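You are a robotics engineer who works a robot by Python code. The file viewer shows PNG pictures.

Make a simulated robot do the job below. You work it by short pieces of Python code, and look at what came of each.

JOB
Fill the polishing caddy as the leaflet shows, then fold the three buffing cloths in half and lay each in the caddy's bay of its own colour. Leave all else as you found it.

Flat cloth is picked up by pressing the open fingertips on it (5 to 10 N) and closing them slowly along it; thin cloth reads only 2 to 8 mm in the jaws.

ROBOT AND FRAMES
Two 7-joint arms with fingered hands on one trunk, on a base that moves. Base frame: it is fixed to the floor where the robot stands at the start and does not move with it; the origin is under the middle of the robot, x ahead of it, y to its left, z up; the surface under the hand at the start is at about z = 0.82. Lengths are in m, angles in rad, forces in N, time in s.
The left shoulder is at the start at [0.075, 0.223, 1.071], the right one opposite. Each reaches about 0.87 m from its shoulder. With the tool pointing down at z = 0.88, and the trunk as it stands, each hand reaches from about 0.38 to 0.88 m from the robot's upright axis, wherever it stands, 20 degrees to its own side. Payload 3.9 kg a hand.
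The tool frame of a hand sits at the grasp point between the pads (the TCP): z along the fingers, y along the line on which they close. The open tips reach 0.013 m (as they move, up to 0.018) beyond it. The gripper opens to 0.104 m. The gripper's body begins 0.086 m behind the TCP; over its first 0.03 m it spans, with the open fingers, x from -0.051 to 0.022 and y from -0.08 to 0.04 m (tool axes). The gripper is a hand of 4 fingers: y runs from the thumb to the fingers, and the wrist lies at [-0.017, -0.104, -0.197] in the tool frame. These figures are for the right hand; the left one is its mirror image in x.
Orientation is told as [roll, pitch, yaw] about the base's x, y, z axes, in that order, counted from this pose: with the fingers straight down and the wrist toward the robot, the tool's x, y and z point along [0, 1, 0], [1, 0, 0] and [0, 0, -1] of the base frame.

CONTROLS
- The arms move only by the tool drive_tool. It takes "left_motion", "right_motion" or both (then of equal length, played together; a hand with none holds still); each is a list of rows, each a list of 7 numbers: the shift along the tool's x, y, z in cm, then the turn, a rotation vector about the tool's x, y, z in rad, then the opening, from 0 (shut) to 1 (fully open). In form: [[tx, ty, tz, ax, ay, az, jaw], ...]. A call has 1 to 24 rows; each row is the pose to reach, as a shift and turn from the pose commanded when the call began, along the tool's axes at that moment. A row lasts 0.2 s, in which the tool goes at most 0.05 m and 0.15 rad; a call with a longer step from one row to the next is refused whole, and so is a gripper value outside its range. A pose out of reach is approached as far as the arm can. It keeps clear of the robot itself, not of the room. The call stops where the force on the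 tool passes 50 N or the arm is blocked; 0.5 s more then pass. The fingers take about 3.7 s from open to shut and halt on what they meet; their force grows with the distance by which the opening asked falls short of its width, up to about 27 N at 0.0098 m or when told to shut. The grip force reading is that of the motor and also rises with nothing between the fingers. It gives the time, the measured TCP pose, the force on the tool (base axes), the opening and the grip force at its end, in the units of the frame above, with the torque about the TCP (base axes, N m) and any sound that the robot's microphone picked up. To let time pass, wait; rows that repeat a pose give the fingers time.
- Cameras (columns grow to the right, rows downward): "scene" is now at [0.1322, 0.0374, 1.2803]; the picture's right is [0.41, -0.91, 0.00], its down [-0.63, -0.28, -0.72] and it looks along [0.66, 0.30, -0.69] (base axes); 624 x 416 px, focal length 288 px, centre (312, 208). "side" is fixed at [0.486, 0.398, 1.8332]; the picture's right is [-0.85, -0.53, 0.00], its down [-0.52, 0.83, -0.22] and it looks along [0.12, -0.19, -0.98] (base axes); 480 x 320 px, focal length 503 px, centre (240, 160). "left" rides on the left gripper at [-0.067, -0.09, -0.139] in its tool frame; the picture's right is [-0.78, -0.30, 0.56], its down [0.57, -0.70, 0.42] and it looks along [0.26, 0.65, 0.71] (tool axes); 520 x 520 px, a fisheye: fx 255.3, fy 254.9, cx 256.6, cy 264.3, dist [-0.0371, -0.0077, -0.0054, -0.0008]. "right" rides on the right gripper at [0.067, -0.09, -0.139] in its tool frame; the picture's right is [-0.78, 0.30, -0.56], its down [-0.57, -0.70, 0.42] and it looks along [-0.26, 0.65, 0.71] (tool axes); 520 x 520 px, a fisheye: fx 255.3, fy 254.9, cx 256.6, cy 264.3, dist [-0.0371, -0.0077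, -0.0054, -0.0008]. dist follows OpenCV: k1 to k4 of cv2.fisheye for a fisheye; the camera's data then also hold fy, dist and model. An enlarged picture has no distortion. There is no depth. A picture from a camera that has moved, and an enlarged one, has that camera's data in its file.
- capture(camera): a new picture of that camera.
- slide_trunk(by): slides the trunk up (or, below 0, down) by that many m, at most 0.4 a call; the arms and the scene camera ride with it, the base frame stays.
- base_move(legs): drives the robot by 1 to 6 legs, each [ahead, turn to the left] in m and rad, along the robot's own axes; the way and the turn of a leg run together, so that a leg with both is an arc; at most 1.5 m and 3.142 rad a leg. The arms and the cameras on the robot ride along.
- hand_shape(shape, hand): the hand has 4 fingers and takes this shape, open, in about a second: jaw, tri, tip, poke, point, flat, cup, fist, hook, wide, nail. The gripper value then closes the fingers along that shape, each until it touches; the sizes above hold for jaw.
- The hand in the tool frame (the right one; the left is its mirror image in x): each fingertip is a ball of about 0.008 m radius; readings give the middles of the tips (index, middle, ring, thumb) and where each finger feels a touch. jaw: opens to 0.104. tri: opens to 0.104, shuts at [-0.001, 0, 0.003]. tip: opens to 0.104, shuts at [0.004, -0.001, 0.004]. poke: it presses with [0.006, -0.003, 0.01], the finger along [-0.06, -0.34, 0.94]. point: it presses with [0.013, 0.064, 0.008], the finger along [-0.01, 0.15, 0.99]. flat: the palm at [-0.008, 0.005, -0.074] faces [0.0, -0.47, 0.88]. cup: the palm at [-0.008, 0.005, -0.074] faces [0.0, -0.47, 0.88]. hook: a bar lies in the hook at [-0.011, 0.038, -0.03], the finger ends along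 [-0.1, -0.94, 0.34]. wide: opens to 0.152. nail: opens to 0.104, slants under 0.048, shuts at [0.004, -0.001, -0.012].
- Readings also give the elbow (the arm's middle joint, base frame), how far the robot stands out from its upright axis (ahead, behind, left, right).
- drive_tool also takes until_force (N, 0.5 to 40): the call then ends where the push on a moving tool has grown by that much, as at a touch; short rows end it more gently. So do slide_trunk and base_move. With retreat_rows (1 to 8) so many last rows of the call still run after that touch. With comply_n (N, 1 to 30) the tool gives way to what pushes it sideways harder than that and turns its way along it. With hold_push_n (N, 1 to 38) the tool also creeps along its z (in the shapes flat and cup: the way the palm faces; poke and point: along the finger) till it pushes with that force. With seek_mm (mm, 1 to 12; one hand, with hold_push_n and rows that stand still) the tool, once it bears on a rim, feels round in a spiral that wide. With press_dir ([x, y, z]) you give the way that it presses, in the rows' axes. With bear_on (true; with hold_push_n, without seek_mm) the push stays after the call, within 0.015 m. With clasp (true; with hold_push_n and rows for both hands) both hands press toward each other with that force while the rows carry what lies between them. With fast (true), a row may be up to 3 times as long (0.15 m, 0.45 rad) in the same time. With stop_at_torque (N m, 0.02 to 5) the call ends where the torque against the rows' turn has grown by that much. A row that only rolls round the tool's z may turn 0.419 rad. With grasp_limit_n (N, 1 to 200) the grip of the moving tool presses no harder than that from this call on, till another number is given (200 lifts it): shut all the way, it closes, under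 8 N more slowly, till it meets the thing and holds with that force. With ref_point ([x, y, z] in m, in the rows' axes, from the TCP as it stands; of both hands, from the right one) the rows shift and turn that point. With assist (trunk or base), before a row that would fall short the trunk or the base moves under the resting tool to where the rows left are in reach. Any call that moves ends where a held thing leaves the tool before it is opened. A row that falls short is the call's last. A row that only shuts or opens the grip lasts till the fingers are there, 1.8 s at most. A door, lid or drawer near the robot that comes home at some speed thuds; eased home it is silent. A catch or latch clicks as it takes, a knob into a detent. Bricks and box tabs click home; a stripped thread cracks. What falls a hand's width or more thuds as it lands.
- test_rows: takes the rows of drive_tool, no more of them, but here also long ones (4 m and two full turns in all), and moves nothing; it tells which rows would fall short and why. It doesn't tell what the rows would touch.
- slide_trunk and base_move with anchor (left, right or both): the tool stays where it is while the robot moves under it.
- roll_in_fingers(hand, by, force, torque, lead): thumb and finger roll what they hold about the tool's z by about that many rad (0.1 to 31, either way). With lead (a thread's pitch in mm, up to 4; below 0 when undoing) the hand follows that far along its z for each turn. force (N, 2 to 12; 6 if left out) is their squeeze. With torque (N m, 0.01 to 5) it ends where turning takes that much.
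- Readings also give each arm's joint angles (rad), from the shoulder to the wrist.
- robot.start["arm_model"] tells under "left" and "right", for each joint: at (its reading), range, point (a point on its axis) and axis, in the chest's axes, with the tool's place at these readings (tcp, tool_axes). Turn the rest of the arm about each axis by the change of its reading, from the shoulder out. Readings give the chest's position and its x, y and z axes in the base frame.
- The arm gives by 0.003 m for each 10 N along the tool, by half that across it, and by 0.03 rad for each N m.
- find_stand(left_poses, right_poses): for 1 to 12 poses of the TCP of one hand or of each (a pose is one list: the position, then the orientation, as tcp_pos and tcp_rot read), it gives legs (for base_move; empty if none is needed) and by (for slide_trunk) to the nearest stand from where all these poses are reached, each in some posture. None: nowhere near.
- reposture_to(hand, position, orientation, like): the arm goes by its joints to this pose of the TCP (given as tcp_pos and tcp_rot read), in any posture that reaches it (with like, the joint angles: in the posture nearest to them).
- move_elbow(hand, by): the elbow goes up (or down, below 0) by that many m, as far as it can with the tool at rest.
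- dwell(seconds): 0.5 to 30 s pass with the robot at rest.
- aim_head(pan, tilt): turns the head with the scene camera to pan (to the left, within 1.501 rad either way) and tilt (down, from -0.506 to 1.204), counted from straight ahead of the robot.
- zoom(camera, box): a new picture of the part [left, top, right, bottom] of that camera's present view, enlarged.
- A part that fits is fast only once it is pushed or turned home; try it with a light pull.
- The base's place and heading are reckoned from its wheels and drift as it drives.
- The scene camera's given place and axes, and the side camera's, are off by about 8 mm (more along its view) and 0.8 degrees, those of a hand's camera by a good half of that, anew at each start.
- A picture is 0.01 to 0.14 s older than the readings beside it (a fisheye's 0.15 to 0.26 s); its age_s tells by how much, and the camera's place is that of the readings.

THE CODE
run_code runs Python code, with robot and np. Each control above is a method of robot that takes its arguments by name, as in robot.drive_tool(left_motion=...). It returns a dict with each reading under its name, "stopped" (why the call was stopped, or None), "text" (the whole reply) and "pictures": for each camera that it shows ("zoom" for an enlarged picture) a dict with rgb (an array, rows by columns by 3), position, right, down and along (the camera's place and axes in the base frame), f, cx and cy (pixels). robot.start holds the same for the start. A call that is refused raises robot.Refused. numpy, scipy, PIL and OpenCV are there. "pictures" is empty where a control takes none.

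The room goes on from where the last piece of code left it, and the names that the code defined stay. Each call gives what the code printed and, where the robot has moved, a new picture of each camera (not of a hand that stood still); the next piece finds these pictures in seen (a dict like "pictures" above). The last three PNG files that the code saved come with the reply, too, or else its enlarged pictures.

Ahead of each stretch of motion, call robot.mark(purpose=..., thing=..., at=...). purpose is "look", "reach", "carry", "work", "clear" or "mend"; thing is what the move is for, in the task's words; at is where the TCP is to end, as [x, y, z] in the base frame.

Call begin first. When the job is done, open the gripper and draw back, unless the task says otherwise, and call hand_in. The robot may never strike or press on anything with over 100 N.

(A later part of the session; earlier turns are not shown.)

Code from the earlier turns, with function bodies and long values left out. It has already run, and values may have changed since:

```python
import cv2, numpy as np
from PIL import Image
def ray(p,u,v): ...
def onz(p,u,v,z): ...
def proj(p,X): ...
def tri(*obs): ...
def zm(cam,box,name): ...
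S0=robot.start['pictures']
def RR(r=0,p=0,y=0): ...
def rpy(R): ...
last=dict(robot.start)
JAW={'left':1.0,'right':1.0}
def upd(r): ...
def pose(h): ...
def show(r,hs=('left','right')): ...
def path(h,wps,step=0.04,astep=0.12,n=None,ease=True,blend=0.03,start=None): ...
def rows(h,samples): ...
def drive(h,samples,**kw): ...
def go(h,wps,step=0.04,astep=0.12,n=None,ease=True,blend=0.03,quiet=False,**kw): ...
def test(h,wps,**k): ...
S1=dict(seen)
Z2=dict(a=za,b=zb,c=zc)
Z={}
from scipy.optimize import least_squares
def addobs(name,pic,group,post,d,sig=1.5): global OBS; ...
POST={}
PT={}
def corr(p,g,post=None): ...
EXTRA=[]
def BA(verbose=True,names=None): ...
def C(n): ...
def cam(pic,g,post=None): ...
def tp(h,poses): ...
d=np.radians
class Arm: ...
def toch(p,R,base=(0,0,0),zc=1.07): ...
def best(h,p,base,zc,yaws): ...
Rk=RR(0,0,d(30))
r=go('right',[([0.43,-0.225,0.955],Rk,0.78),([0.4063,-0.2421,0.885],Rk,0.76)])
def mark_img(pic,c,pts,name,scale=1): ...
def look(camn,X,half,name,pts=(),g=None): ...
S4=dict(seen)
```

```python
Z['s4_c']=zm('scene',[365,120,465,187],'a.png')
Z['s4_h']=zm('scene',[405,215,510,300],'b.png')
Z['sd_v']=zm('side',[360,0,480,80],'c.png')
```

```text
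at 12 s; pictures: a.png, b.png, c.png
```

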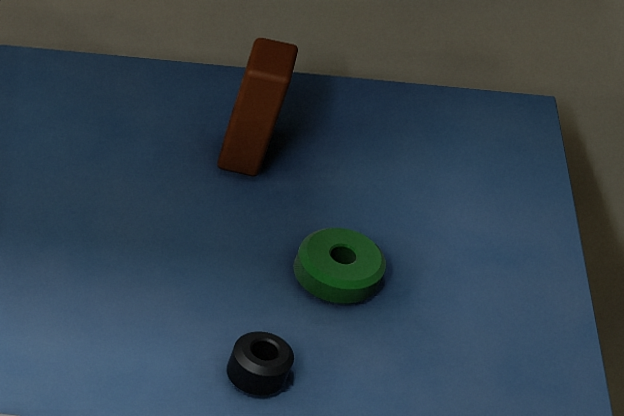

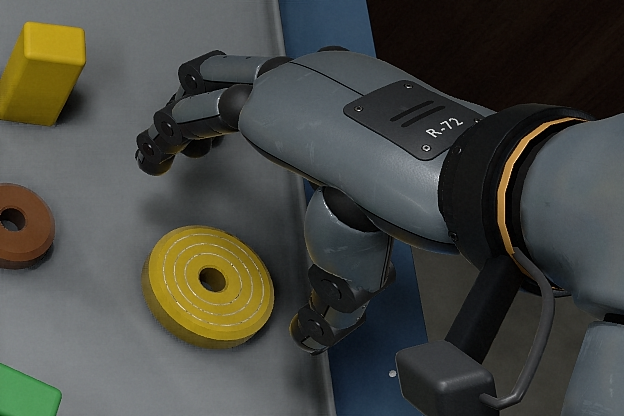

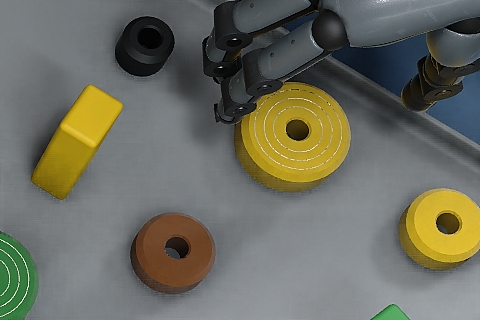

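```python
addobs('r1',Z['r1'],'right','r1',dict(Ybig=(258.5,238)))
addobs('r1b',Z['r1b'],'right','r1',dict(Gbig=(381,156),Bsm=(284.5,394)))
addobs('r1c',Z['r1c'],'right','r1',dict(Ysm=(310,202)),2)
addobs('r1d',Z['r1d'],'right','r1',dict(PY=(317,285),PYb=(281,386),PG=(199,102),PGb=(179,218),bFR=(243,493),yFR=(50,156),bFL=(78,196)),2)
addobs('r1o',S4['right'],'right','r1',dict(Bbig=(59,197.5),GbarT=(72,227)),1.0)
addobs('s4_c',Z['s4_c'],'scene','s3',dict(Gsm=(343,254.5),C3=(265,349),BbarT=(273,57)))
addobs('sd_v',Z['sd_v'],'side','sd',dict(Ybig=(297.5,130),C1=(149,39),YbarT=(92,115),Bsm=(177,247.5),Ysm=(448,222.5)))
addobs('sc0',S1['scene'],'scene','s0',dict(C3=(522,211)),1.0)
addobs('l0',S0['left'],'left','l0',dict(C3=(380+522/6,40+416/6)),1.0)
EXTRA.append(lambda:[(PT['C3'][2]-PT['C2'][2])/.001,(PT['Gsm'][2]-PT['C2'][2]+0.004)/.001,(PT['BbarT'][2]-PT['GbarT'][2]+0.004)/.001,(PT['YbarT'][2]-PT['GbarT'][2])/.0005])
BA()
def tips(h):
    p,R=pose(h);return [p+R@np.array(t) for t in last[h+'_fingertips']]
def circ_img(pic,c,pts,rad,name):
    im=pic['rgb'].copy()
    im=np.clip(255*(im/255.)**0.7,0,255).astype(np.uint8)
    for p in pts:
        u=proj(c,p);o=np.array(c['position']);v=p-o;v/=np.linalg.norm(v);a=np.cross(v,[0.3,0.2,1]);a/=np.linalg.norm(a);b=np.cross(v,a)
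        pl=np.array([proj(c,p+rad*(a*np.cos(t)+b*np.sin(t))) for t in np.linspace(0,6.283,24)])
        cv2.polylines(im,[np.round(pl).astype(np.int32)],True,(255,0,255),1)
    Image.fromarray(im).save(name)
circ_img(Z['s4_h'],cam(Z['s4_h'],'scene','s3'),tips('right'),.008,'a.png')
circ_img(Z['sd_v'],cam(Z['sd_v'],'side'),tips('right'),.008,'b.png')
z=robot.zoom(camera='right',box=[170,220,340,400])['pictures']['zoom']
circ_img(z,cam(z,'right'),tips('right'),.008,'c.png')
```

```text
rms 0.6029153027088066
scene [-0.0023  0.0114 -0.0134 -0.0091 -0.0045  0.0155]
side [-0.0036  0.0013  0.0082  0.0016 -0.0031 -0.0008]
left [-0.0018 -0.0008 -0.0006  0.0041 -0.0003 -0.0009]
right [ 0.0049  0.0011  0.0031  0.0086 -0.003   0.0079]
l0 [ 0.0008  0.0004 -0.0005  0.     -0.001  -0.    ]
l1 [-0.0003 -0.0001  0.0013 -0.0005 -0.0004 -0.0005]
r0 [-0.0015 -0.0005 -0.0003  0.0044  0.0009 -0.0001]
r1 [ 0.0028 -0.0003  0.0009  0.0009 -0.003   0.0003]
s0 [-0.0001 -0.0001  0.0001  0.0001  0.0002 -0.0002]
s2 [-0.0001 -0.0001 -0.0001  0.      0.0002 -0.0004]
s3 [ 0.0001  0.0002 -0.      0.0001 -0.0002  0.0006]
sd [ 0.  0. -0.  0. -0.  0.]
PY [0.5922 0.1032 0.889 ]
PYb [0.5922 0.1031 0.8257]
YFL [0.6058 0.0452 0.845 ]
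YFR [0.6037 0.0032 0.8449]
YNR [0.5702 0.0048 0.8453]
YNL [0.5728 0.0468 0.8453]
plNR [ 0.5426 -0.0158  0.8225]
bFR [0.5137 0.0098 0.8156]
PG [0.5998 0.2684 0.8891]
PGb [0.6001 0.2682 0.8266]
GFL [0.6138 0.2104 0.8448]
GFR [0.6118 0.1679 0.8447]
GNR [0.5794 0.1694 0.845 ]
GNL [0.581  0.2118 0.8448]
BFL [0.6216 0.3756 0.8449]
BFR [0.62   0.3334 0.8449]
BNR [0.5872 0.3343 0.8449]
BNL [0.5885 0.377  0.8451]
bFL [0.5294 0.2612 0.8162]
yFR [0.5275 0.2956 0.8171]
PB [0.6082 0.4333 0.8887]
PBb [0.6083 0.4333 0.8267]
plNL [0.5664 0.4835 0.8249]
Gbig [ 0.5063 -0.0817  0.8364]
Bsm [ 0.4286 -0.1512  0.8346]
Ybig [ 0.4057 -0.2436  0.8367]
C1 [ 0.4983 -0.2477  0.839 ]
Bbig [ 0.3221 -0.0724  0.8365]
Ysm [ 0.3137 -0.2392  0.8346]
C2 [ 0.2518 -0.0407  0.8324]
YbarT [ 0.5023 -0.1653  0.8831]
GbarT [ 0.3219 -0.1386  0.8831]
Gsm [ 0.7745 -0.2435  0.8283]
BbarT [ 0.8578 -0.2027  0.8791]
C3 [ 0.7035 -0.1988  0.8323]
bad l0 PY [0.0088 4.7614]
bad s3_d BNR [-2.9614  4.7124]
bad s3_e YNR [-1.1945  4.8826]
at 12 s; pictures: a.png, b.png, c.png
```

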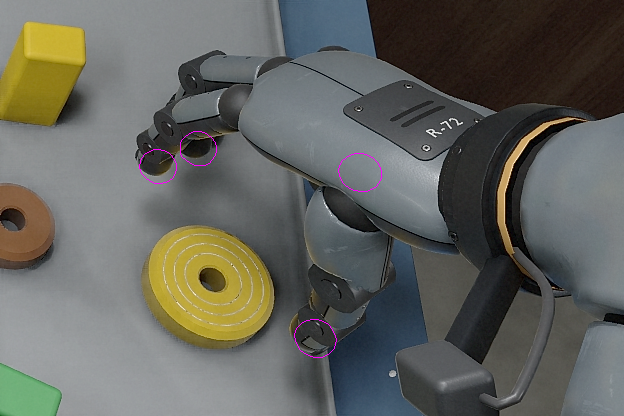

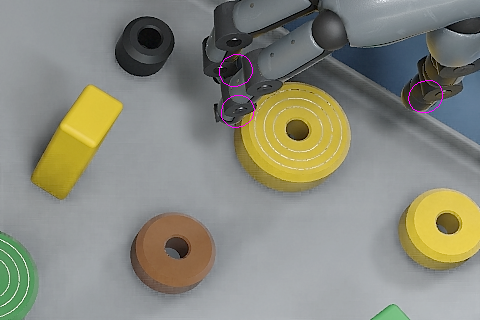

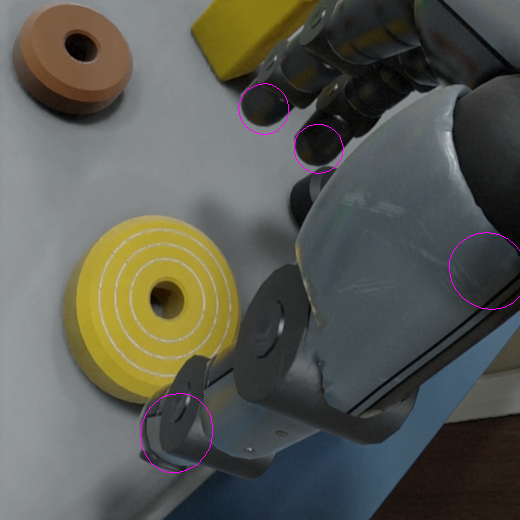

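```python
w=onz(cam(Z['r1'],'right'),258.5,238,PT['Ybig'][2]-0.001);print(w)
r=go('right',[([w[0],w[1],0.8335],Rk,0.72)],step=0.012,until_force=4)
def grip(h,lim=12,n=2,to=0.0):
    r=upd(robot.drive_tool(**{h+'_motion':[[0,0,0,0,0,0,to]]*n},grasp_limit_n=lim));JAW[h]=to
    show(r,(h,));print(r[h+'_fingertips'],[ (k,v) for k,v in r.items() if 'touch' in k or 'sound' in k]);return r
if not r['stopped']: r=grip('right',12,1)
print(r['text'])
```

```text
[ 0.4023 -0.2435  0.8357]
t 14.8 stopped: None
  right pos [0.4034, -0.2438, 0.8337] rot [0.0, -0.004, 0.522] F [-0.3, -0.1, -0.3] T [0.02, -0.06, -0.01] gap 0.0767 gf 0.1
t 16.9 stopped: None
  right pos [0.4033, -0.2436, 0.8338] rot [0.0, -0.004, 0.522] F [-0.2, -0.3, -0.2] T [0.04, -0.05, 0.01] gap 0.0482 gf 13.0
[[0.0097, 0.0305, 0.0041], [-0.0115, 0.0297, 0.0039], [-0.0295, -0.0069, -0.0599], [0.0001, -0.0361, 0.0031]] [('right_touch', [[0.0098, 0.0265, 0.0048], [-0.0091, 0.025, 0.0037], None, [0.0017, -0.031, 0.0036]])]
t: 16.9
left_tcp_pos: [0.3299, 0.6598, 1.0297]
left_tcp_rot: [0.0, -0.002, 0.347]
left_force: [-0.1, 0.0, 0.2]
left_mean force: [-0.2, 0.07, 0.1]
left_ft_torque: [0.01, -0.01, 0.0]
left_finger_gap: 0.1037
left_grasp_force: 0.0
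left_shape: jaw
left_fingertips: [[-0.0118, 0.0588, 0.0031], [0.011, 0.0599, 0.004], [0.0346, 0.0605, -0.0001], [0.0, -0.0595, 0.0015]]
left_joint angles: [-0.408, 0.724, 0.857, 1.925, 0.962, -1.391, -0.093]
left_elbow: [-0.0211, 0.427, 1.094]
right_tcp_pos: [0.4033, -0.2436, 0.8338]
right_tcp_rot: [0.0, -0.004, 0.522]
right_force: [-0.2, -0.3, -0.2]
right_mean force: [-0.22, -0.2, -0.23]
right_ft_torque: [0.04, -0.05, 0.01]
right_finger_gap: 0.0482
right_grasp_force: 13.0
right_shape: tri
right_fingertips: [[0.0097, 0.0305, 0.0041], [-0.0115, 0.0297, 0.0039], [-0.0295, -0.0069, -0.0599], [0.0001, -0.0361, 0.0031]]
right_touch: [[0.0098, 0.0265, 0.0048], [-0.0091, 0.025, 0.0037], -, [0.0017, -0.031, 0.0036]]
right_joint angles: [-0.044, 1.361, -0.869, 2.175, 0.241, -0.475, 0.808]
right_elbow: [0.081, -0.5011, 1.198]
right joints allow a turn about the tool's z of: [2.443, -0.349]
trunk travel left (down, up): [-0.733, 0.207]
robot x, y, heading: [-0.0007, -0.0013, -0.003]
stands out: [0.48, 0.24, 0.73, 0.57]
chest position: [0.0001, 0.0003, 1.2809]
chest axes: [[1.0, 0.0, -0.0001], [0.0, 1.0, -0.0001], [0.0001, 0.0001, 1.0]]
head pan, tilt: [0.12, 0.949]
at 17 s; pictures: scene, right, side
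```

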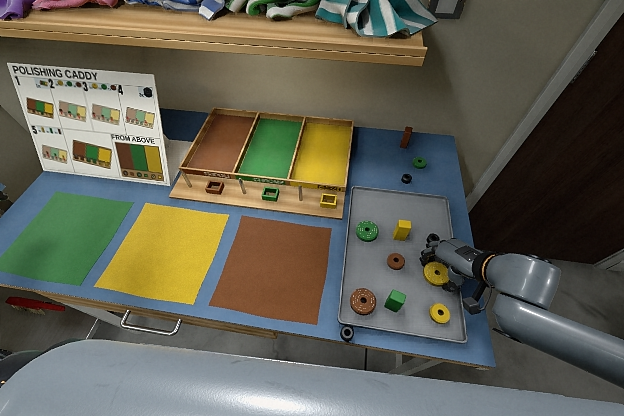

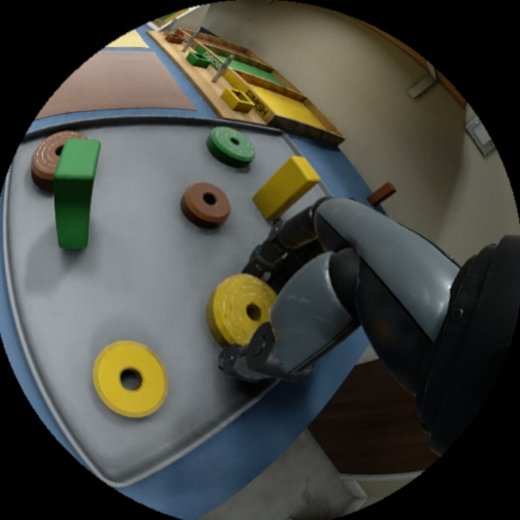

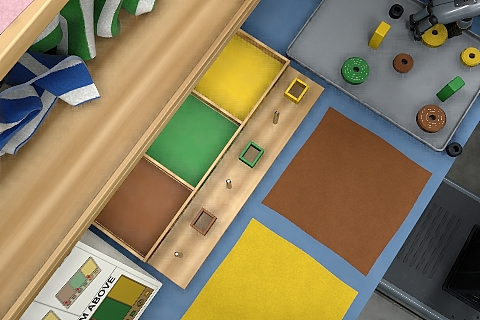

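```python
def circ3(P,r=None):
    P=np.array(P)[:,:2]
    if r is None:
        A=np.c_[2*P,np.ones(len(P))];s=np.linalg.lstsq(A,(P**2).sum(1),rcond=None)[0];return s[:2],np.sqrt(s[2]+s[:2]@s[:2])
    s=least_squares(lambda c:np.linalg.norm(P-c,axis=1)-r,[0,0]);return s.x,s.fun
ft=np.array(last['right_fingertips'])[[0,1,3]]
print(circ3(ft),circ3([t for t in last['right_touch'] if t is not None]))
Z['r2']=look('right',PT['Ybig'],55,'a.png',[PT['Ybig']])
P2=pose('right')
robot.mark(purpose='carry',thing='large yellow wheel',at=[0.592,0.103,0.842])
Rp=RR(0,0,d(45))
p,_=pose('right')
r=go('right',[([p[0],p[1],0.935],Rk),([0.58,0.085,0.94],Rp),([0.591,0.103,0.918],Rp)],blend=0.025)
print(r['right_fingertips'],r['right_touch'])
Z['r3']=look('right',PT['PY']+[0,0,-0.01],65,'b.png',[PT['PY'],PT['PYb']])
Z['s5']=look('scene',PT['PY'],35,'c.png',[PT['PY'],PT['PYb']])
```

```text
(array([ 0.0003, -0.0021]), np.float64(0.03396136397780081)) (array([ 0.0025, -0.0018]), np.float64(0.029214685776070826))
right a.png [[261.2, 243.4]]
t 20.2 stopped: None
  right pos [0.592, 0.1032, 0.9169] rot [0.001, 0.005, 0.785] F [0.1, -0.4, 0.1] T [0.02, 0.01, 0.01] gap 0.0482 gf 12.4
[[0.0097, 0.0305, 0.0041], [-0.0115, 0.0297, 0.0039], [-0.0303, -0.0057, -0.0637], [0.0001, -0.0361, 0.0031]] [[0.0083, 0.0263, 0.0038], [-0.0093, 0.0254, 0.004], None, [0.0016, -0.0301, 0.0036]]
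right b.png [[299.6, 213.9], [189.0, 273.9]]
scene c.png [[313.8, 209.2], [320.2, 294.2]]
at 20 s; pictures: scene, right, side, a.png, b.png, c.png
```

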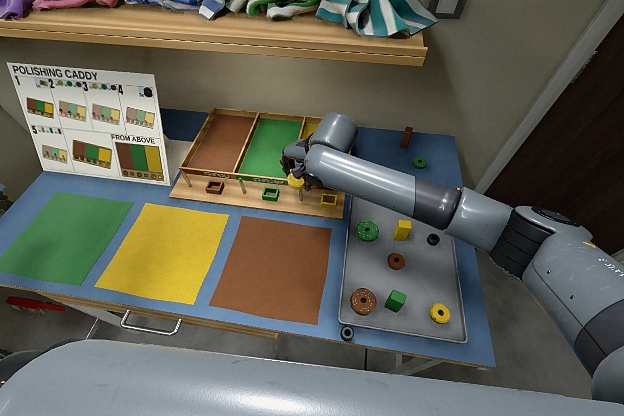

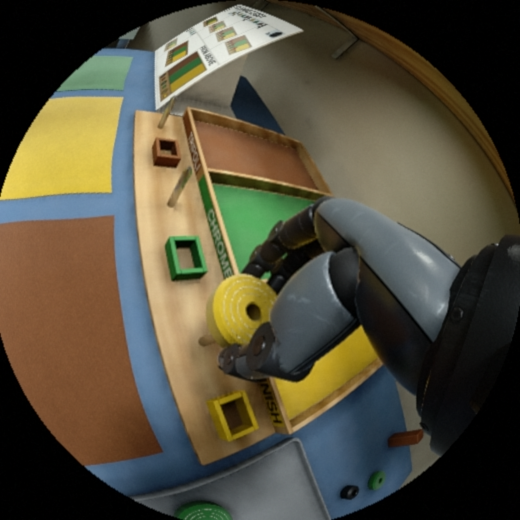

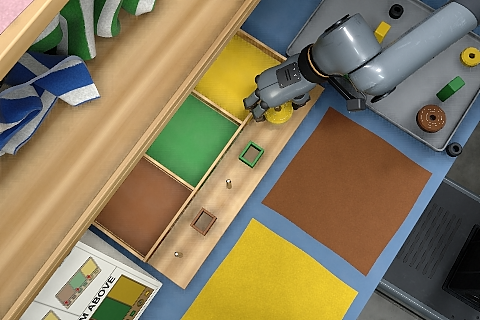

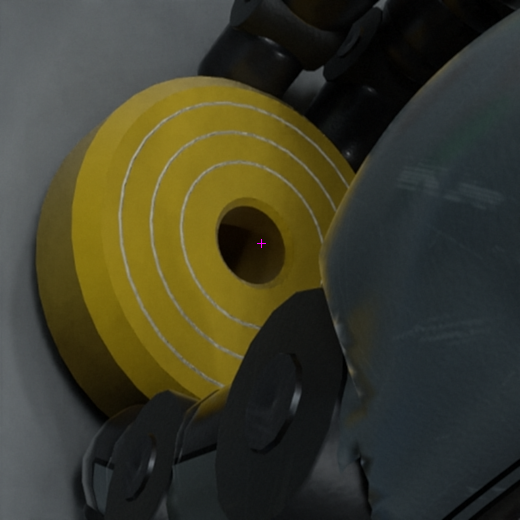

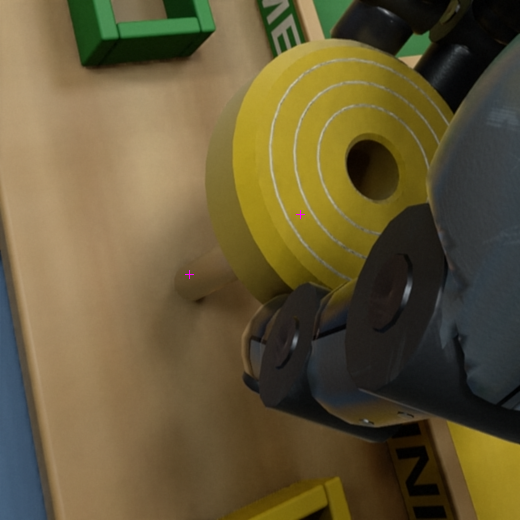

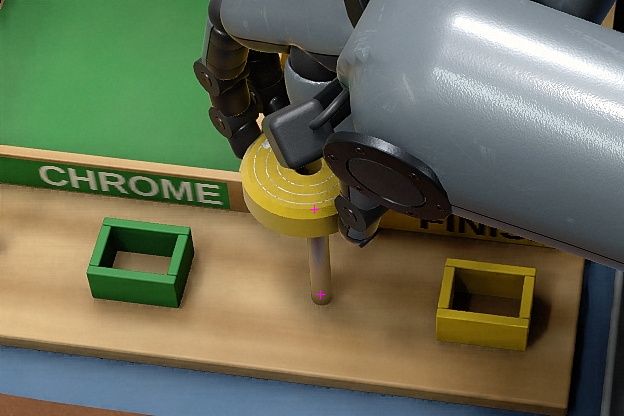

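```python
Z['r3g']=zm('right',[135,160,255,290],'a.png')
Z['r3y']=zm('right',[185,375,285,470],'b.png')
Z['sd_w']=zm('side',[235,75,325,135],'c.png')
```

```text
at 20 s; pictures: a.png, b.png, c.png
```

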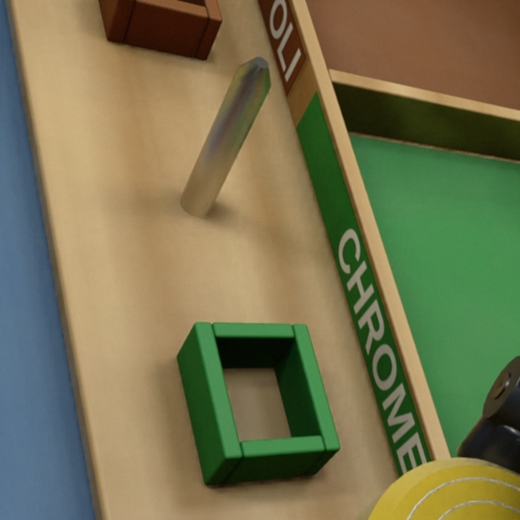

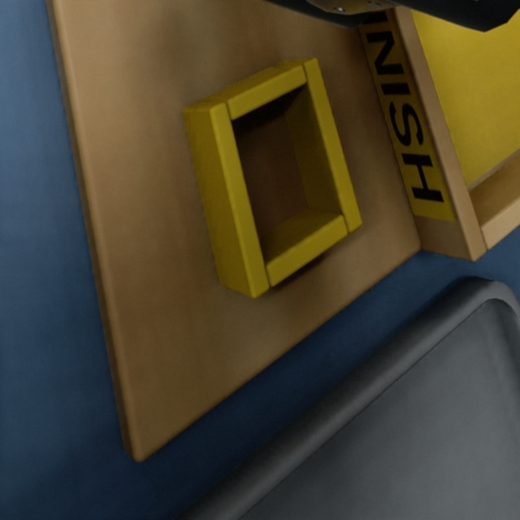

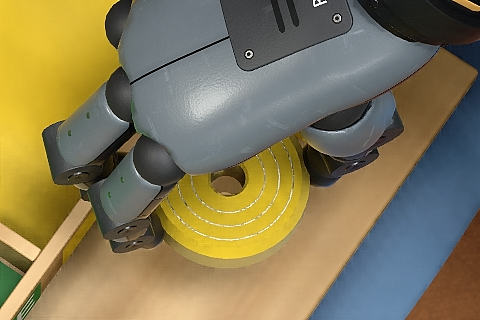

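```python
addobs('r3g',Z['r3g'],'right','r3',dict(PG=(259,63),PGb=(196,204),GNL=(195,322),GFL=(306,323),GFR=(341,450),GNR=(223,459)),2)
addobs('r3y',Z['r3y'],'right','r3',dict(YNL=(208,105),YFL=(316,57),YFR=(362,225),YNR=(252,298),plNR=(138,461)),2.5)
addobs('r3',Z['r3'],'right','r3',dict(PYb=(193,281),W1=(372.5,168)),2)
addobs('sd_w',Z['sd_w'],'side','sd',dict(W1=(228,181)))
addobs('s5',Z['s5'],'scene','s3',dict(W1=(310,163)),3)
addobs('s5',Z['s5'],'scene','s3',dict(PYb=(321,296),GFL=(105,218),GFR=(192,227),GNR=(176,278),GNL=(86,267),YFL=(445,258),YFR=(536,267),YNR=(529,319),YNL=(436,309)),2)
BA(names=['PY','PYb','PG','PB','W1'])
print(PT['W1']-PT['PY'])
p,R=pose('right');print('in tool',R.T@(PT['W1']-p-POST['r3'][:3]))
```

```text
rms 0.6405868955541971
scene [-0.0024  0.0119 -0.013  -0.0086 -0.0044  0.0155]
side [-0.003  -0.0002  0.0077  0.0002 -0.004  -0.0006]
left [-0.0018 -0.0008 -0.0003  0.0041 -0.0004 -0.0009]
right [ 0.0047  0.0008  0.0035  0.0094 -0.0031  0.0094]
l0 [ 0.0009  0.0004 -0.0005  0.     -0.001  -0.    ]
l1 [-0.0003 -0.      0.0013 -0.0004 -0.0004 -0.0005]
r0 [-0.0017 -0.0007 -0.0005  0.0032  0.0012  0.0001]
r1 [ 0.0028 -0.0007  0.0005 -0.0003 -0.0027  0.0005]
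r3 [-0.0001  0.0008  0.0005  0.0023  0.0004 -0.0006]
s0 [-0.0001 -0.0001  0.0001  0.0001  0.0001 -0.0003]
s2 [-0.0001 -0.0001 -0.0001  0.0001  0.0001 -0.0005]
s3 [ 0.0001  0.0002 -0.      0.0001 -0.0002  0.0007]
sd [ 0.  0. -0.  0. -0.  0.]
PY [0.5926 0.1032 0.8884]
PYb [0.5926 0.1032 0.8251]
PG [0.6002 0.2685 0.8885]
PB [0.6086 0.4335 0.8881]
W1 [0.5922 0.106  0.9196]
bad l0 PY [-0.0149  4.7791]
bad s3_d BNR [-2.7876  4.4484]
bad s3_e YNR [-1.0437  4.3417]
bad r3g GNR [ 5.1654 -0.2783]
bad s5 YNR [-1.662  5.546]
[-0.0004  0.0028  0.0312]
in tool [ 0.0012  0.0016 -0.0022]
at 20 s; pictures: none, as the robot has not moved
```

```python
p,R=pose('right')
q=p+np.array([0.0004,-0.0028,0])
Rq=RR(0,0,d(57))
r=go('right',[([q[0],q[1],0.910],Rp),([q[0],q[1],0.89],Rp),([q[0],q[1],0.855],Rq),([q[0],q[1],0.8395],Rq)],step=0.005,astep=0.05,blend=0.001,until_force=4,ease=False)
print(r['right_touch'])
z=look('right',PT['PY']+[0,0,-0.04],75,'b.png',[PT['PY'],PT['PYb']])
z=look('scene',PT['PY']+[0,0,-0.04],35,'c.png',[PT['PY'],PT['PYb']])
```

```text
t 23.9 stopped: None
  right pos [0.5923, 0.1001, 0.8396] rot [-0.002, -0.005, 0.993] F [0.0, -0.4, 0.2] T [0.04, -0.02, 0.0] gap 0.0482 gf 11.9
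[[0.0091, 0.0261, 0.0038], [-0.0089, 0.0255, 0.0037], None, [0.0014, -0.0304, 0.004]]
right b.png [[385.8, 167.1], [203.6, 271.5]]
scene c.png [[308.1, 155.0], [314.5, 240.1]]
at 24 s; pictures: scene, right, side, b.png, c.png
```

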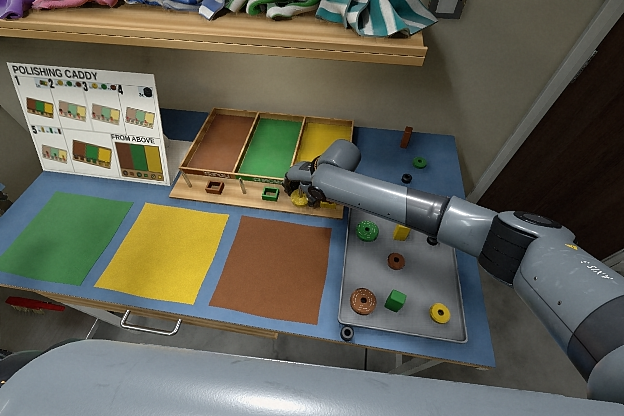

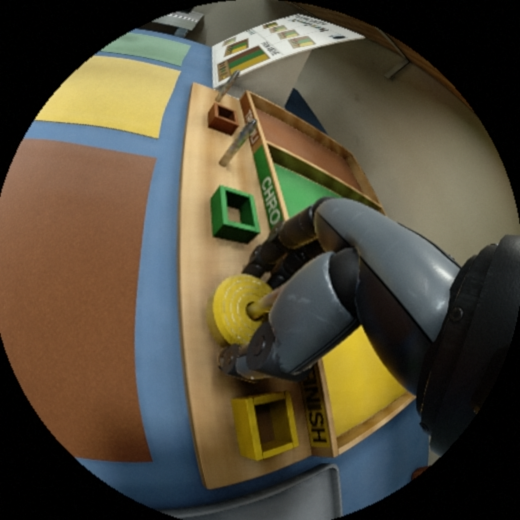

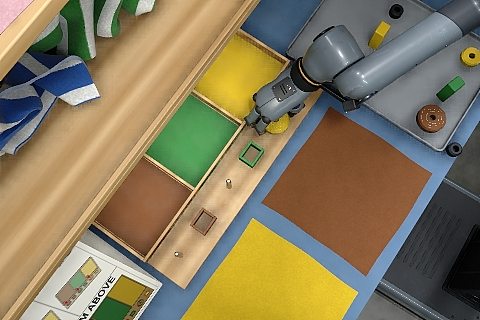

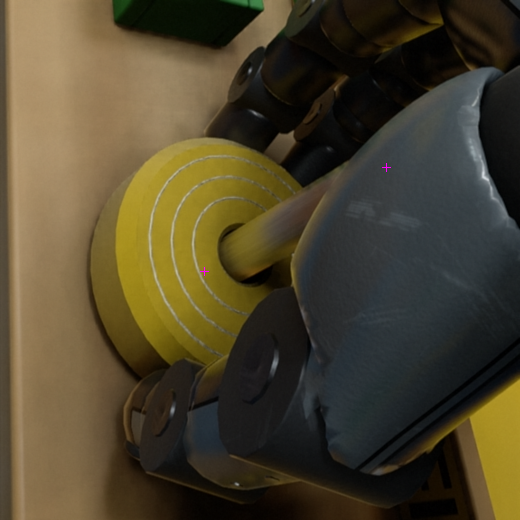

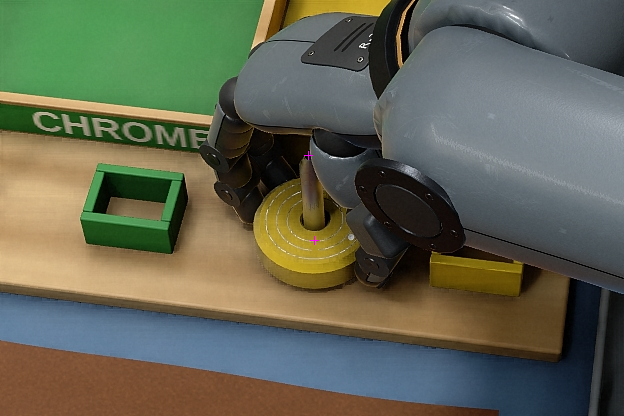

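```python
def release(h,to,n=1):
    r=upd(robot.drive_tool(**{h+'_motion':[[0,0,0,0,0,0,to]]*n}));JAW[h]=to;show(r,(h,));return r
def rows2(sl,sr):
    n=max(len(sl),len(sr));sl=sl+[sl[-1]]*(n-len(sl));sr=sr+[sr[-1]]*(n-len(sr));return sl,sr
def drive2(sl,sr,**kw):
    sl,sr=rows2(sl,sr)
    for i in range(0,len(sl),24):
        r=upd(robot.drive_tool(left_motion=rows('left',sl[i:i+24]),right_motion=rows('right',sr[i:i+24]),**kw))
        JAW['left']=sl[i:i+24][-1][2];JAW['right']=sr[i:i+24][-1][2]
        if r['stopped']:break
    show(r);return r
def test2(sl,sr):
    sl,sr=rows2(sl,sr)
    if len(sl)>24:
        ix=[int(round(i)) for i in np.linspace(0,len(sl)-1,24)];sl=[sl[i] for i in ix];sr=[sr[i] for i in ix]
    return robot.test_rows(left_motion=rows('left',sl),right_motion=rows('right',sr))['text']
robot.mark(purpose='clear',thing='large yellow wheel',at=[0.592,0.10,0.93])
r=release('right',0.58)
r=upd(robot.hand_shape(shape='tri',hand='left'));JAW['left']=1.0
p,R=pose('right')
sr=path('right',[([p[0],p[1],0.935],R,0.58),([0.46,-0.15,0.96],RR(0,0,d(35)),0.6),([0.35,-0.29,0.95],RR(0,0,d(30)),0.6)],step=0.04,blend=0.02)
Rl=RR(0,0,d(-45))
sl=path('left',[([0.45,0.35,0.99],RR(0,0,d(-10)),0.9),([0.505,-0.06,0.94],Rl,0.76),([0.506,-0.082,0.885],Rl,0.76)],step=0.04)
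print(len(sl),len(sr));print(test2(sl,sr))
```

```text
t 25.4 stopped: None
  right pos [0.5924, 0.1001, 0.8395] rot [-0.002, -0.005, 0.993] F [-0.4, -0.6, 0.0] T [0.05, -0.01, 0.01] gap 0.0608 gf 0.0
22 15
every row is in reach
left fingertips at the last pose, as now bent (base frame): [[0.541, -0.132, 0.883], [0.558, -0.116, 0.882], [0.524, -0.055, 0.938], [0.465, -0.039, 0.885]]
right fingertips at the last pose, as now bent (base frame): [[0.378, -0.262, 0.947], [0.389, -0.28, 0.947], [0.359, -0.319, 1.006], [0.316, -0.309, 0.948]]
at 26 s; pictures: scene, right, side
```

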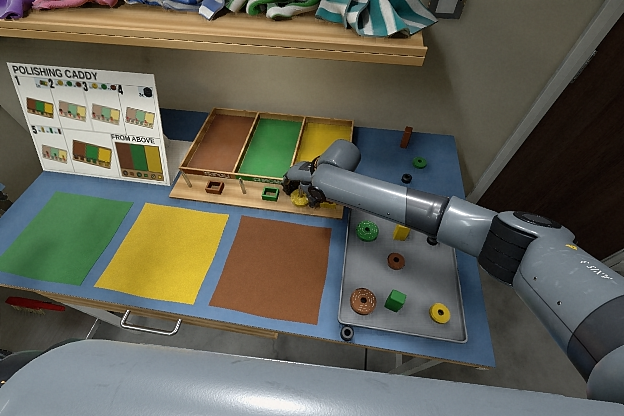

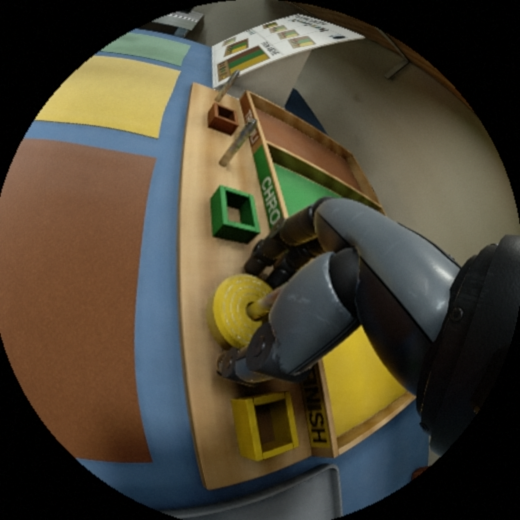

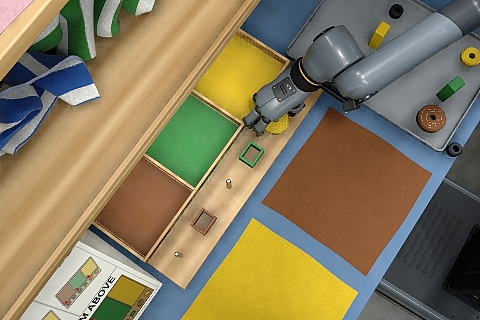

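```python
robot.mark(purpose='reach',thing='large green wheel',at=[0.506,-0.082,0.834])
Rl=RR(0,0,d(-40))
sl=path('left',[([0.45,0.35,0.99],RR(0,0,d(-10)),0.9),([0.505,-0.06,0.94],Rl,0.76),([0.506,-0.082,0.885],Rl,0.76)],step=0.04)
r=drive2(sl,sr)
print(r['left_fingertips'],r['left_joint angles'],r['right_joint angles'])
S5=dict(left=robot.capture(camera='left')['pictures']['left'])
Z['l2']=look('left',PT['Gbig'],60,'a.png',[PT['Gbig']])
Z['l2b']=look('left',PT['Bsm'],50,'b.png',[PT['Bsm'],PT['YbarT']])
z=robot.zoom(camera='left',box=[180,220,350,400])['pictures']['zoom']
circ_img(z,cam(z,'left'),tips('left'),.008,'c.png')
```

```text
t 31.2 stopped: None
  left pos [0.5082, -0.0819, 0.885] rot [-0.002, 0.001, -0.693] F [0.1, 0.3, 0.5] T [0.0, 0.03, -0.01] gap 0.0792 gf 0.1
  right pos [0.3509, -0.2894, 0.9511] rot [-0.002, 0.0, 0.523] F [-0.1, -0.1, 0.2] T [0.0, -0.01, 0.0] gap 0.063 gf 0.0
[[-0.0109, 0.0473, 0.0034], [0.0121, 0.0471, 0.0045], [0.0305, -0.0068, -0.0525], [0.0001, -0.0489, 0.0034]] [0.422, 0.237, -0.908, 1.731, 0.239, -1.166, 0.407] [0.419, 2.075, -1.344, 2.367, -0.696, -0.061, 2.053]
left a.png [[241.2, 226.3]]
left b.png [[207.9, 248.6], [-152.9, 52.1]]
at 31 s; pictures: scene, right, left, side, a.png, b.png, c.png
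```

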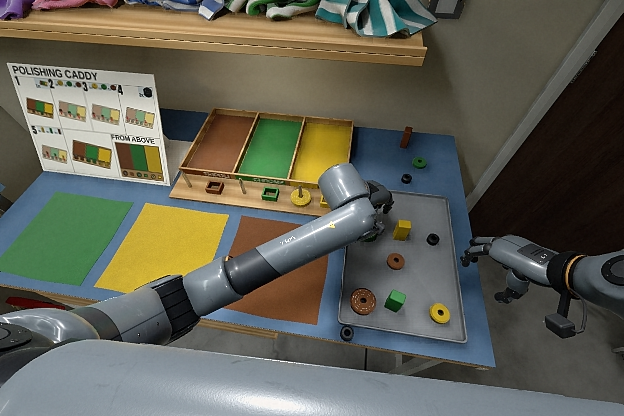

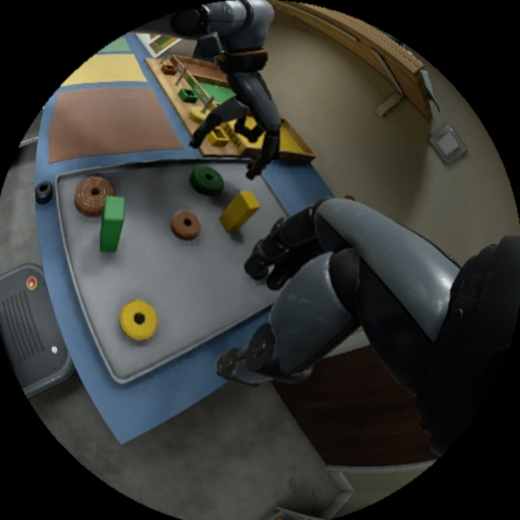

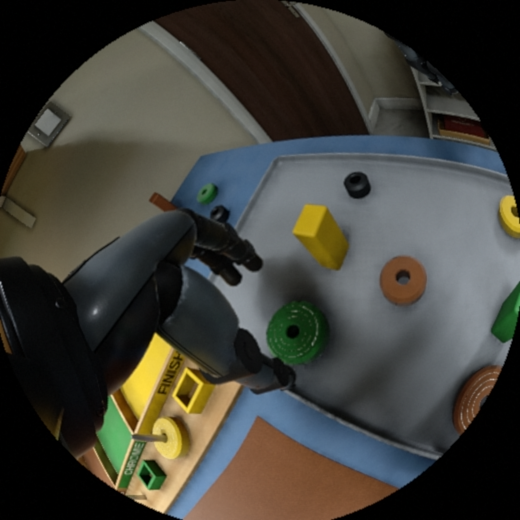

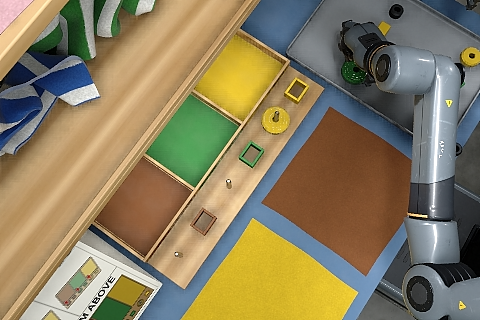

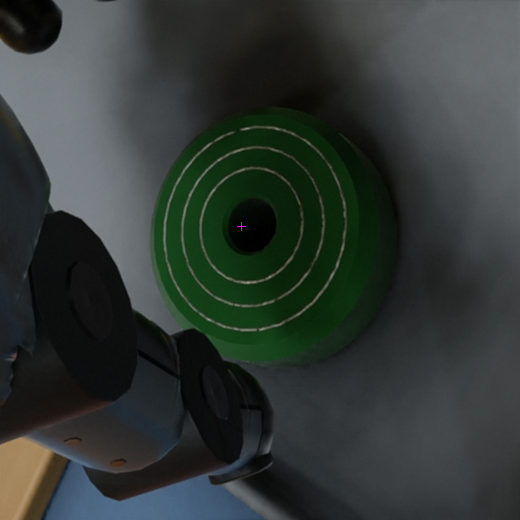

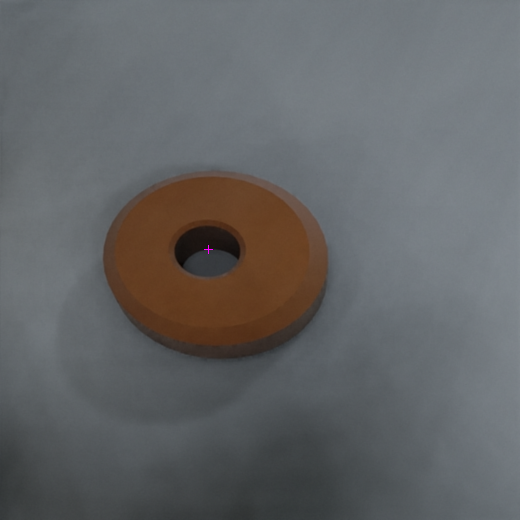

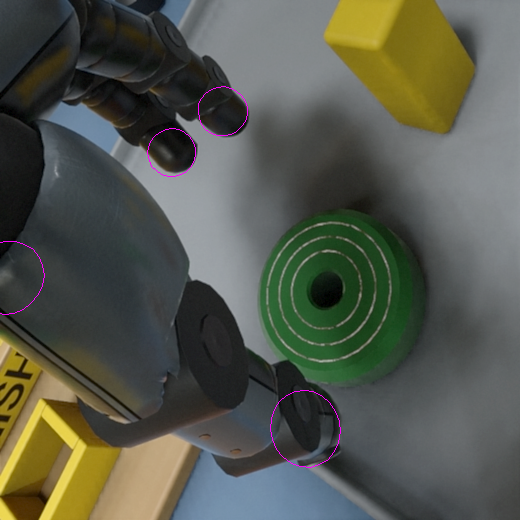

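```python
addobs('l2',Z['l2'],'left','l2',dict(Gbig=(250,226)))
addobs('l2b',Z['l2b'],'left','l2',dict(Bsm=(207.5,249.5)))
addobs('l2o',S5['left'],'left','l2',dict(C1=(356.5,180.5),YbarT=(311,222),Gsm=(207,191),bFR=(259.5,416)),1.0)
BA(names=['Gbig','PY','PG','PB'])
print('rim',onz(cam(S5['left'],'left'),300,398,0.828))
w=onz(cam(Z['l2'],'left'),250,226,PT['Gbig'][2]-POST['l2'][2]);print(w)
zg=0.8330
r=go('left',[([w[0],w[1],zg],Rl,0.69)],step=0.012,until_force=4)
if not r['stopped']:
    r=grip('left',12,1)
```

```text
rms 0.6610526336281302
scene [-0.0025  0.0121 -0.0124 -0.0091 -0.0041  0.0157]
side [-0.0034 -0.0004  0.0082 -0.0001 -0.004  -0.0006]
left [-0.0019 -0.0012 -0.0023  0.0029 -0.004   0.0003]
right [ 0.0044  0.0013  0.0044  0.0094 -0.0032  0.0094]
l0 [ 0.0012  0.     -0.0018 -0.0003 -0.0007 -0.0002]
l1 [-0.0003  0.0001  0.0007 -0.0002  0.0001 -0.0002]
l2 [-0.0002  0.0004  0.0023  0.0004 -0.0016  0.0003]
r0 [-0.0015 -0.0006 -0.0006  0.0033  0.0013  0.0002]
r1 [ 0.0027 -0.001   0.0005 -0.0003 -0.0028  0.0006]
r3 [-0.0001  0.0008  0.0004  0.0023  0.0004 -0.0007]
s0 [-0.0002 -0.0001  0.0001  0.0001  0.0002 -0.0002]
s2 [-0.0001 -0.0001 -0.0002  0.0001  0.0002 -0.0005]
s3 [ 0.0002  0.0002  0.      0.0001 -0.0003  0.0007]
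sd [ 0.  0. -0.  0. -0.  0.]
Gbig [ 0.5071 -0.0817  0.8345]
PY [0.5929 0.1032 0.8872]
PG [0.6005 0.2686 0.8873]
PB [0.6091 0.4338 0.887 ]
bad l0 PY [-0.2622  5.036 ]
bad s3_d BNR [-2.8052  4.4588]
bad s3_e YNR [-1.055   4.3132]
bad r3g GNR [ 5.1732 -0.2739]
bad s5 YNR [-1.6735  5.5112]
rim [ 0.476  -0.0317  0.828 ]
[ 0.5071 -0.082   0.8321]
t 33.7 stopped: None
  left pos [0.5068, -0.0824, 0.8344] rot [-0.002, -0.001, -0.702] F [0.2, 0.0, 1.9] T [0.03, -0.03, 0.02] gap 0.072 gf 0.0
t 35.6 stopped: None
  left pos [0.5058, -0.0821, 0.8344] rot [-0.002, 0.003, -0.702] F [-0.6, 0.3, 3.1] T [0.03, 0.09, 0.0] gap 0.049 gf 12.0
[[-0.0097, 0.0321, 0.0043], [0.011, 0.03, 0.003], [0.0303, -0.0079, -0.0597], [0.0011, -0.0342, 0.0031]] [('left_touch', [[-0.0096, 0.0265, 0.0051], [0.0086, 0.0245, 0.003], None, [-0.0013, -0.0304, 0.0041]])]
at 36 s; pictures: scene, left, side
```

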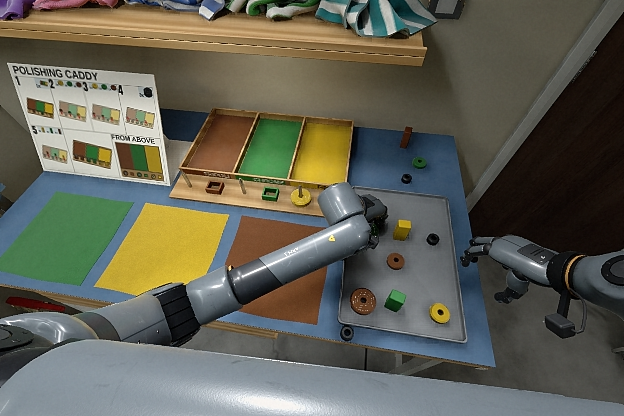

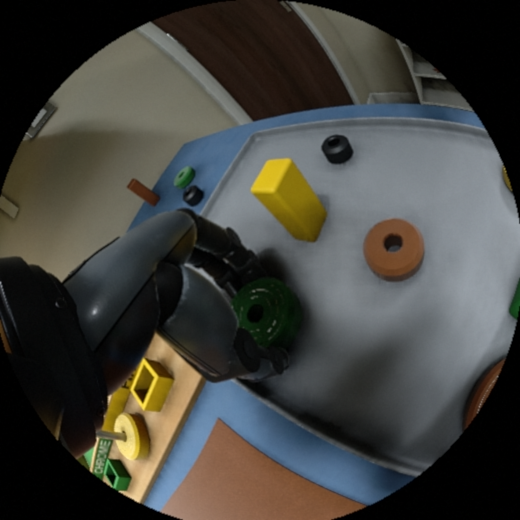

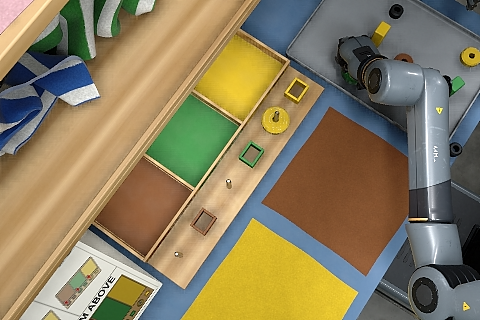

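```python
robot.mark(purpose='carry',thing='large green wheel',at=[0.6,0.269,0.843])
Rq=RR(0,0,d(-57))
p,_=pose('left')
r=go('left',[([p[0],p[1],0.935],Rl),([0.592,0.25,0.942],Rq),([0.6005,0.2686,0.920],Rq)],blend=0.025)
print(r['left_fingertips'],r['left_touch'])
Z['l3']=look('left',PT['PG']+[0,0,-0.01],65,'a.png')
Z['s6']=look('scene',PT['PG'],35,'b.png')
Z['l3g']=look('left',(PT['GFL']+PT['PY'])/2,70,'c.png')
```

```text
t 38.6 stopped: None
  left pos [0.6009, 0.269, 0.9195] rot [0.002, -0.003, -0.993] F [-0.2, 0.3, 0.1] T [0.0, -0.03, 0.02] gap 0.0486 gf 11.7
[[-0.0097, 0.0321, 0.0043], [0.011, 0.03, 0.003], [0.0293, -0.005, -0.0642], [0.0007, -0.0343, 0.0034]] [[-0.0085, 0.0262, 0.0044], [0.0091, 0.025, 0.0026], None, [-0.0006, -0.029, 0.0028]]
at 39 s; pictures: scene, left, side, a.png, b.png, c.png
```

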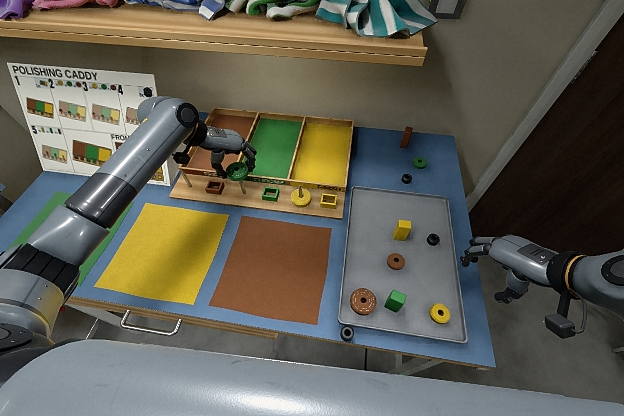

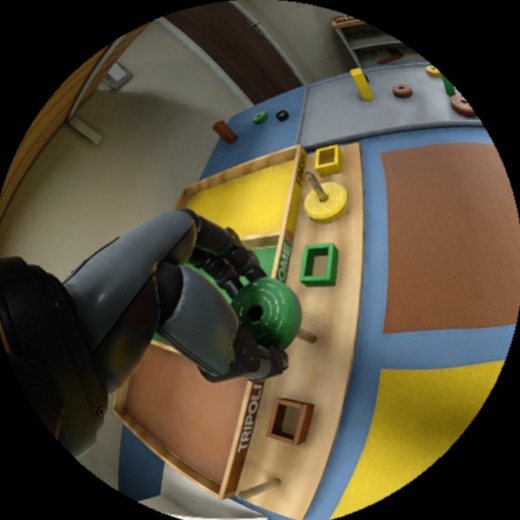

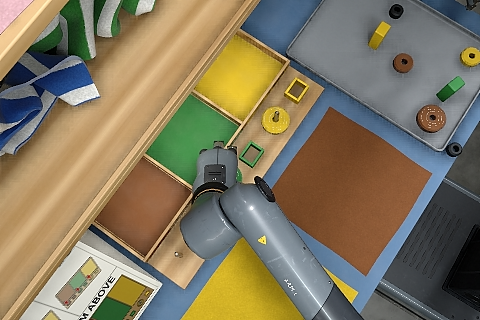

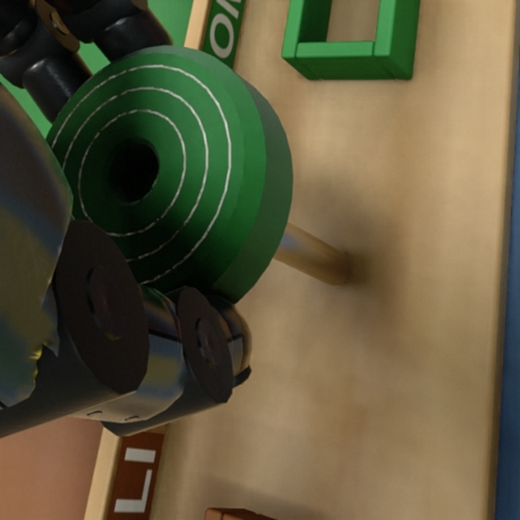

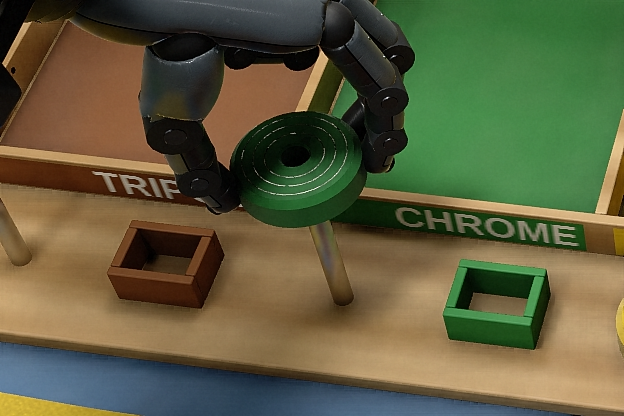

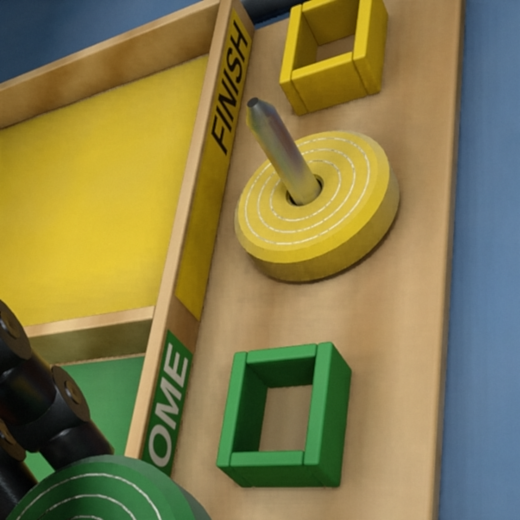

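```python
addobs('l3',Z['l3'],'left','l3',dict(W2=(133,171),PGb=(338,266),GFL=(282,58),GNL=(391,55)),2)
addobs('s6',Z['s6'],'scene','s3',dict(W2=(295.5,156),PGb=(343,296),GFL=(460,259),GFR=(547,268),GNR=(533,320),GNL=(443,310),BFL=(131,220),BFR=(215,228),BNR=(196,278),BNL=(107,269)),2)
addobs('l3g',Z['l3g'],'left','l3',dict(PY=(253,102),GFR=(235,351),GNR=(333,341),GNL=(320,465),GFL=(217,467),YFL=(279,84),YNL=(364,61)),2)
EXTRA.append(lambda:[(PT['Gbig'][2]-0.018-(0.8344-0.0122+POST['l2'][2]))/.001])
BA(names=['Gbig','PG','PGb','W2'])
print(PT['W2']-PT['PG'])
p,R=pose('left');print('in tool',R.T@(PT['W2']-p-POST['l3'][:3]))
ft=np.array(last['left_fingertips'])[[0,1,3]]
print(circ3(ft),circ3([t for t in last['left_touch'] if t is not None]))
```

```text
rms 0.6773864957816362
scene [-0.0027  0.0087 -0.0158 -0.0103 -0.0046  0.0149]
side [-0.0022 -0.001   0.0059 -0.0002 -0.0033 -0.0018]
left [-0.0045 -0.0027 -0.0077  0.0047 -0.0048  0.0008]
right [ 0.0063 -0.0005  0.0001  0.0099 -0.0038  0.0084]
l0 [ 0.0009 -0.0002 -0.0027 -0.0005 -0.0002  0.0005]
l1 [-0.0005 -0.0002  0.0002 -0.0003  0.0006 -0.0002]
l2 [ 0.0001  0.0003  0.0012  0.0001 -0.0019  0.0012]
l3 [ 0.0005 -0.0003  0.0004 -0.0009 -0.0009 -0.0019]
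r0 [-0.0019 -0.001  -0.0003  0.0031  0.0015  0.0001]
r1 [ 0.0034 -0.0002  0.001  -0.0002 -0.003   0.0006]
r3 [-0.0003  0.001   0.0007  0.0023  0.0006 -0.0004]
s0 [-0.0001 -0.      0.0001  0.0002 -0.     -0.0002]
s2 [-0.0001 -0.0001 -0.0001 -0.      0.0001 -0.0005]
s3 [ 0.0001  0.0002 -0.      0.0001  0.0001  0.0007]
sd [ 0.  0. -0.  0. -0.  0.]
Gbig [ 0.5057 -0.0811  0.8406]
PG [0.5983 0.2679 0.8933]
PGb [0.5985 0.2677 0.8305]
W2 [0.6008 0.269  0.9283]
bad sd_b BNR [-1.5607 -3.4748]
bad l0 PY [-0.3932  4.9443]
bad s3_e YNR [-0.9442  4.3175]
bad r3g GNR [ 5.4389 -0.1924]
bad s5 YNR [-1.5663  5.5189]
[0.0025 0.001  0.035 ]
in tool [-0.0004 -0.0005 -0.0084]
(array([-0.0026, -0.0008]), np.float64(0.033660845111829686)) (array([-0.0015, -0.001 ]), np.float64(0.028049698546144124))
at 39 s; pictures: none, as the robot has not moved
```

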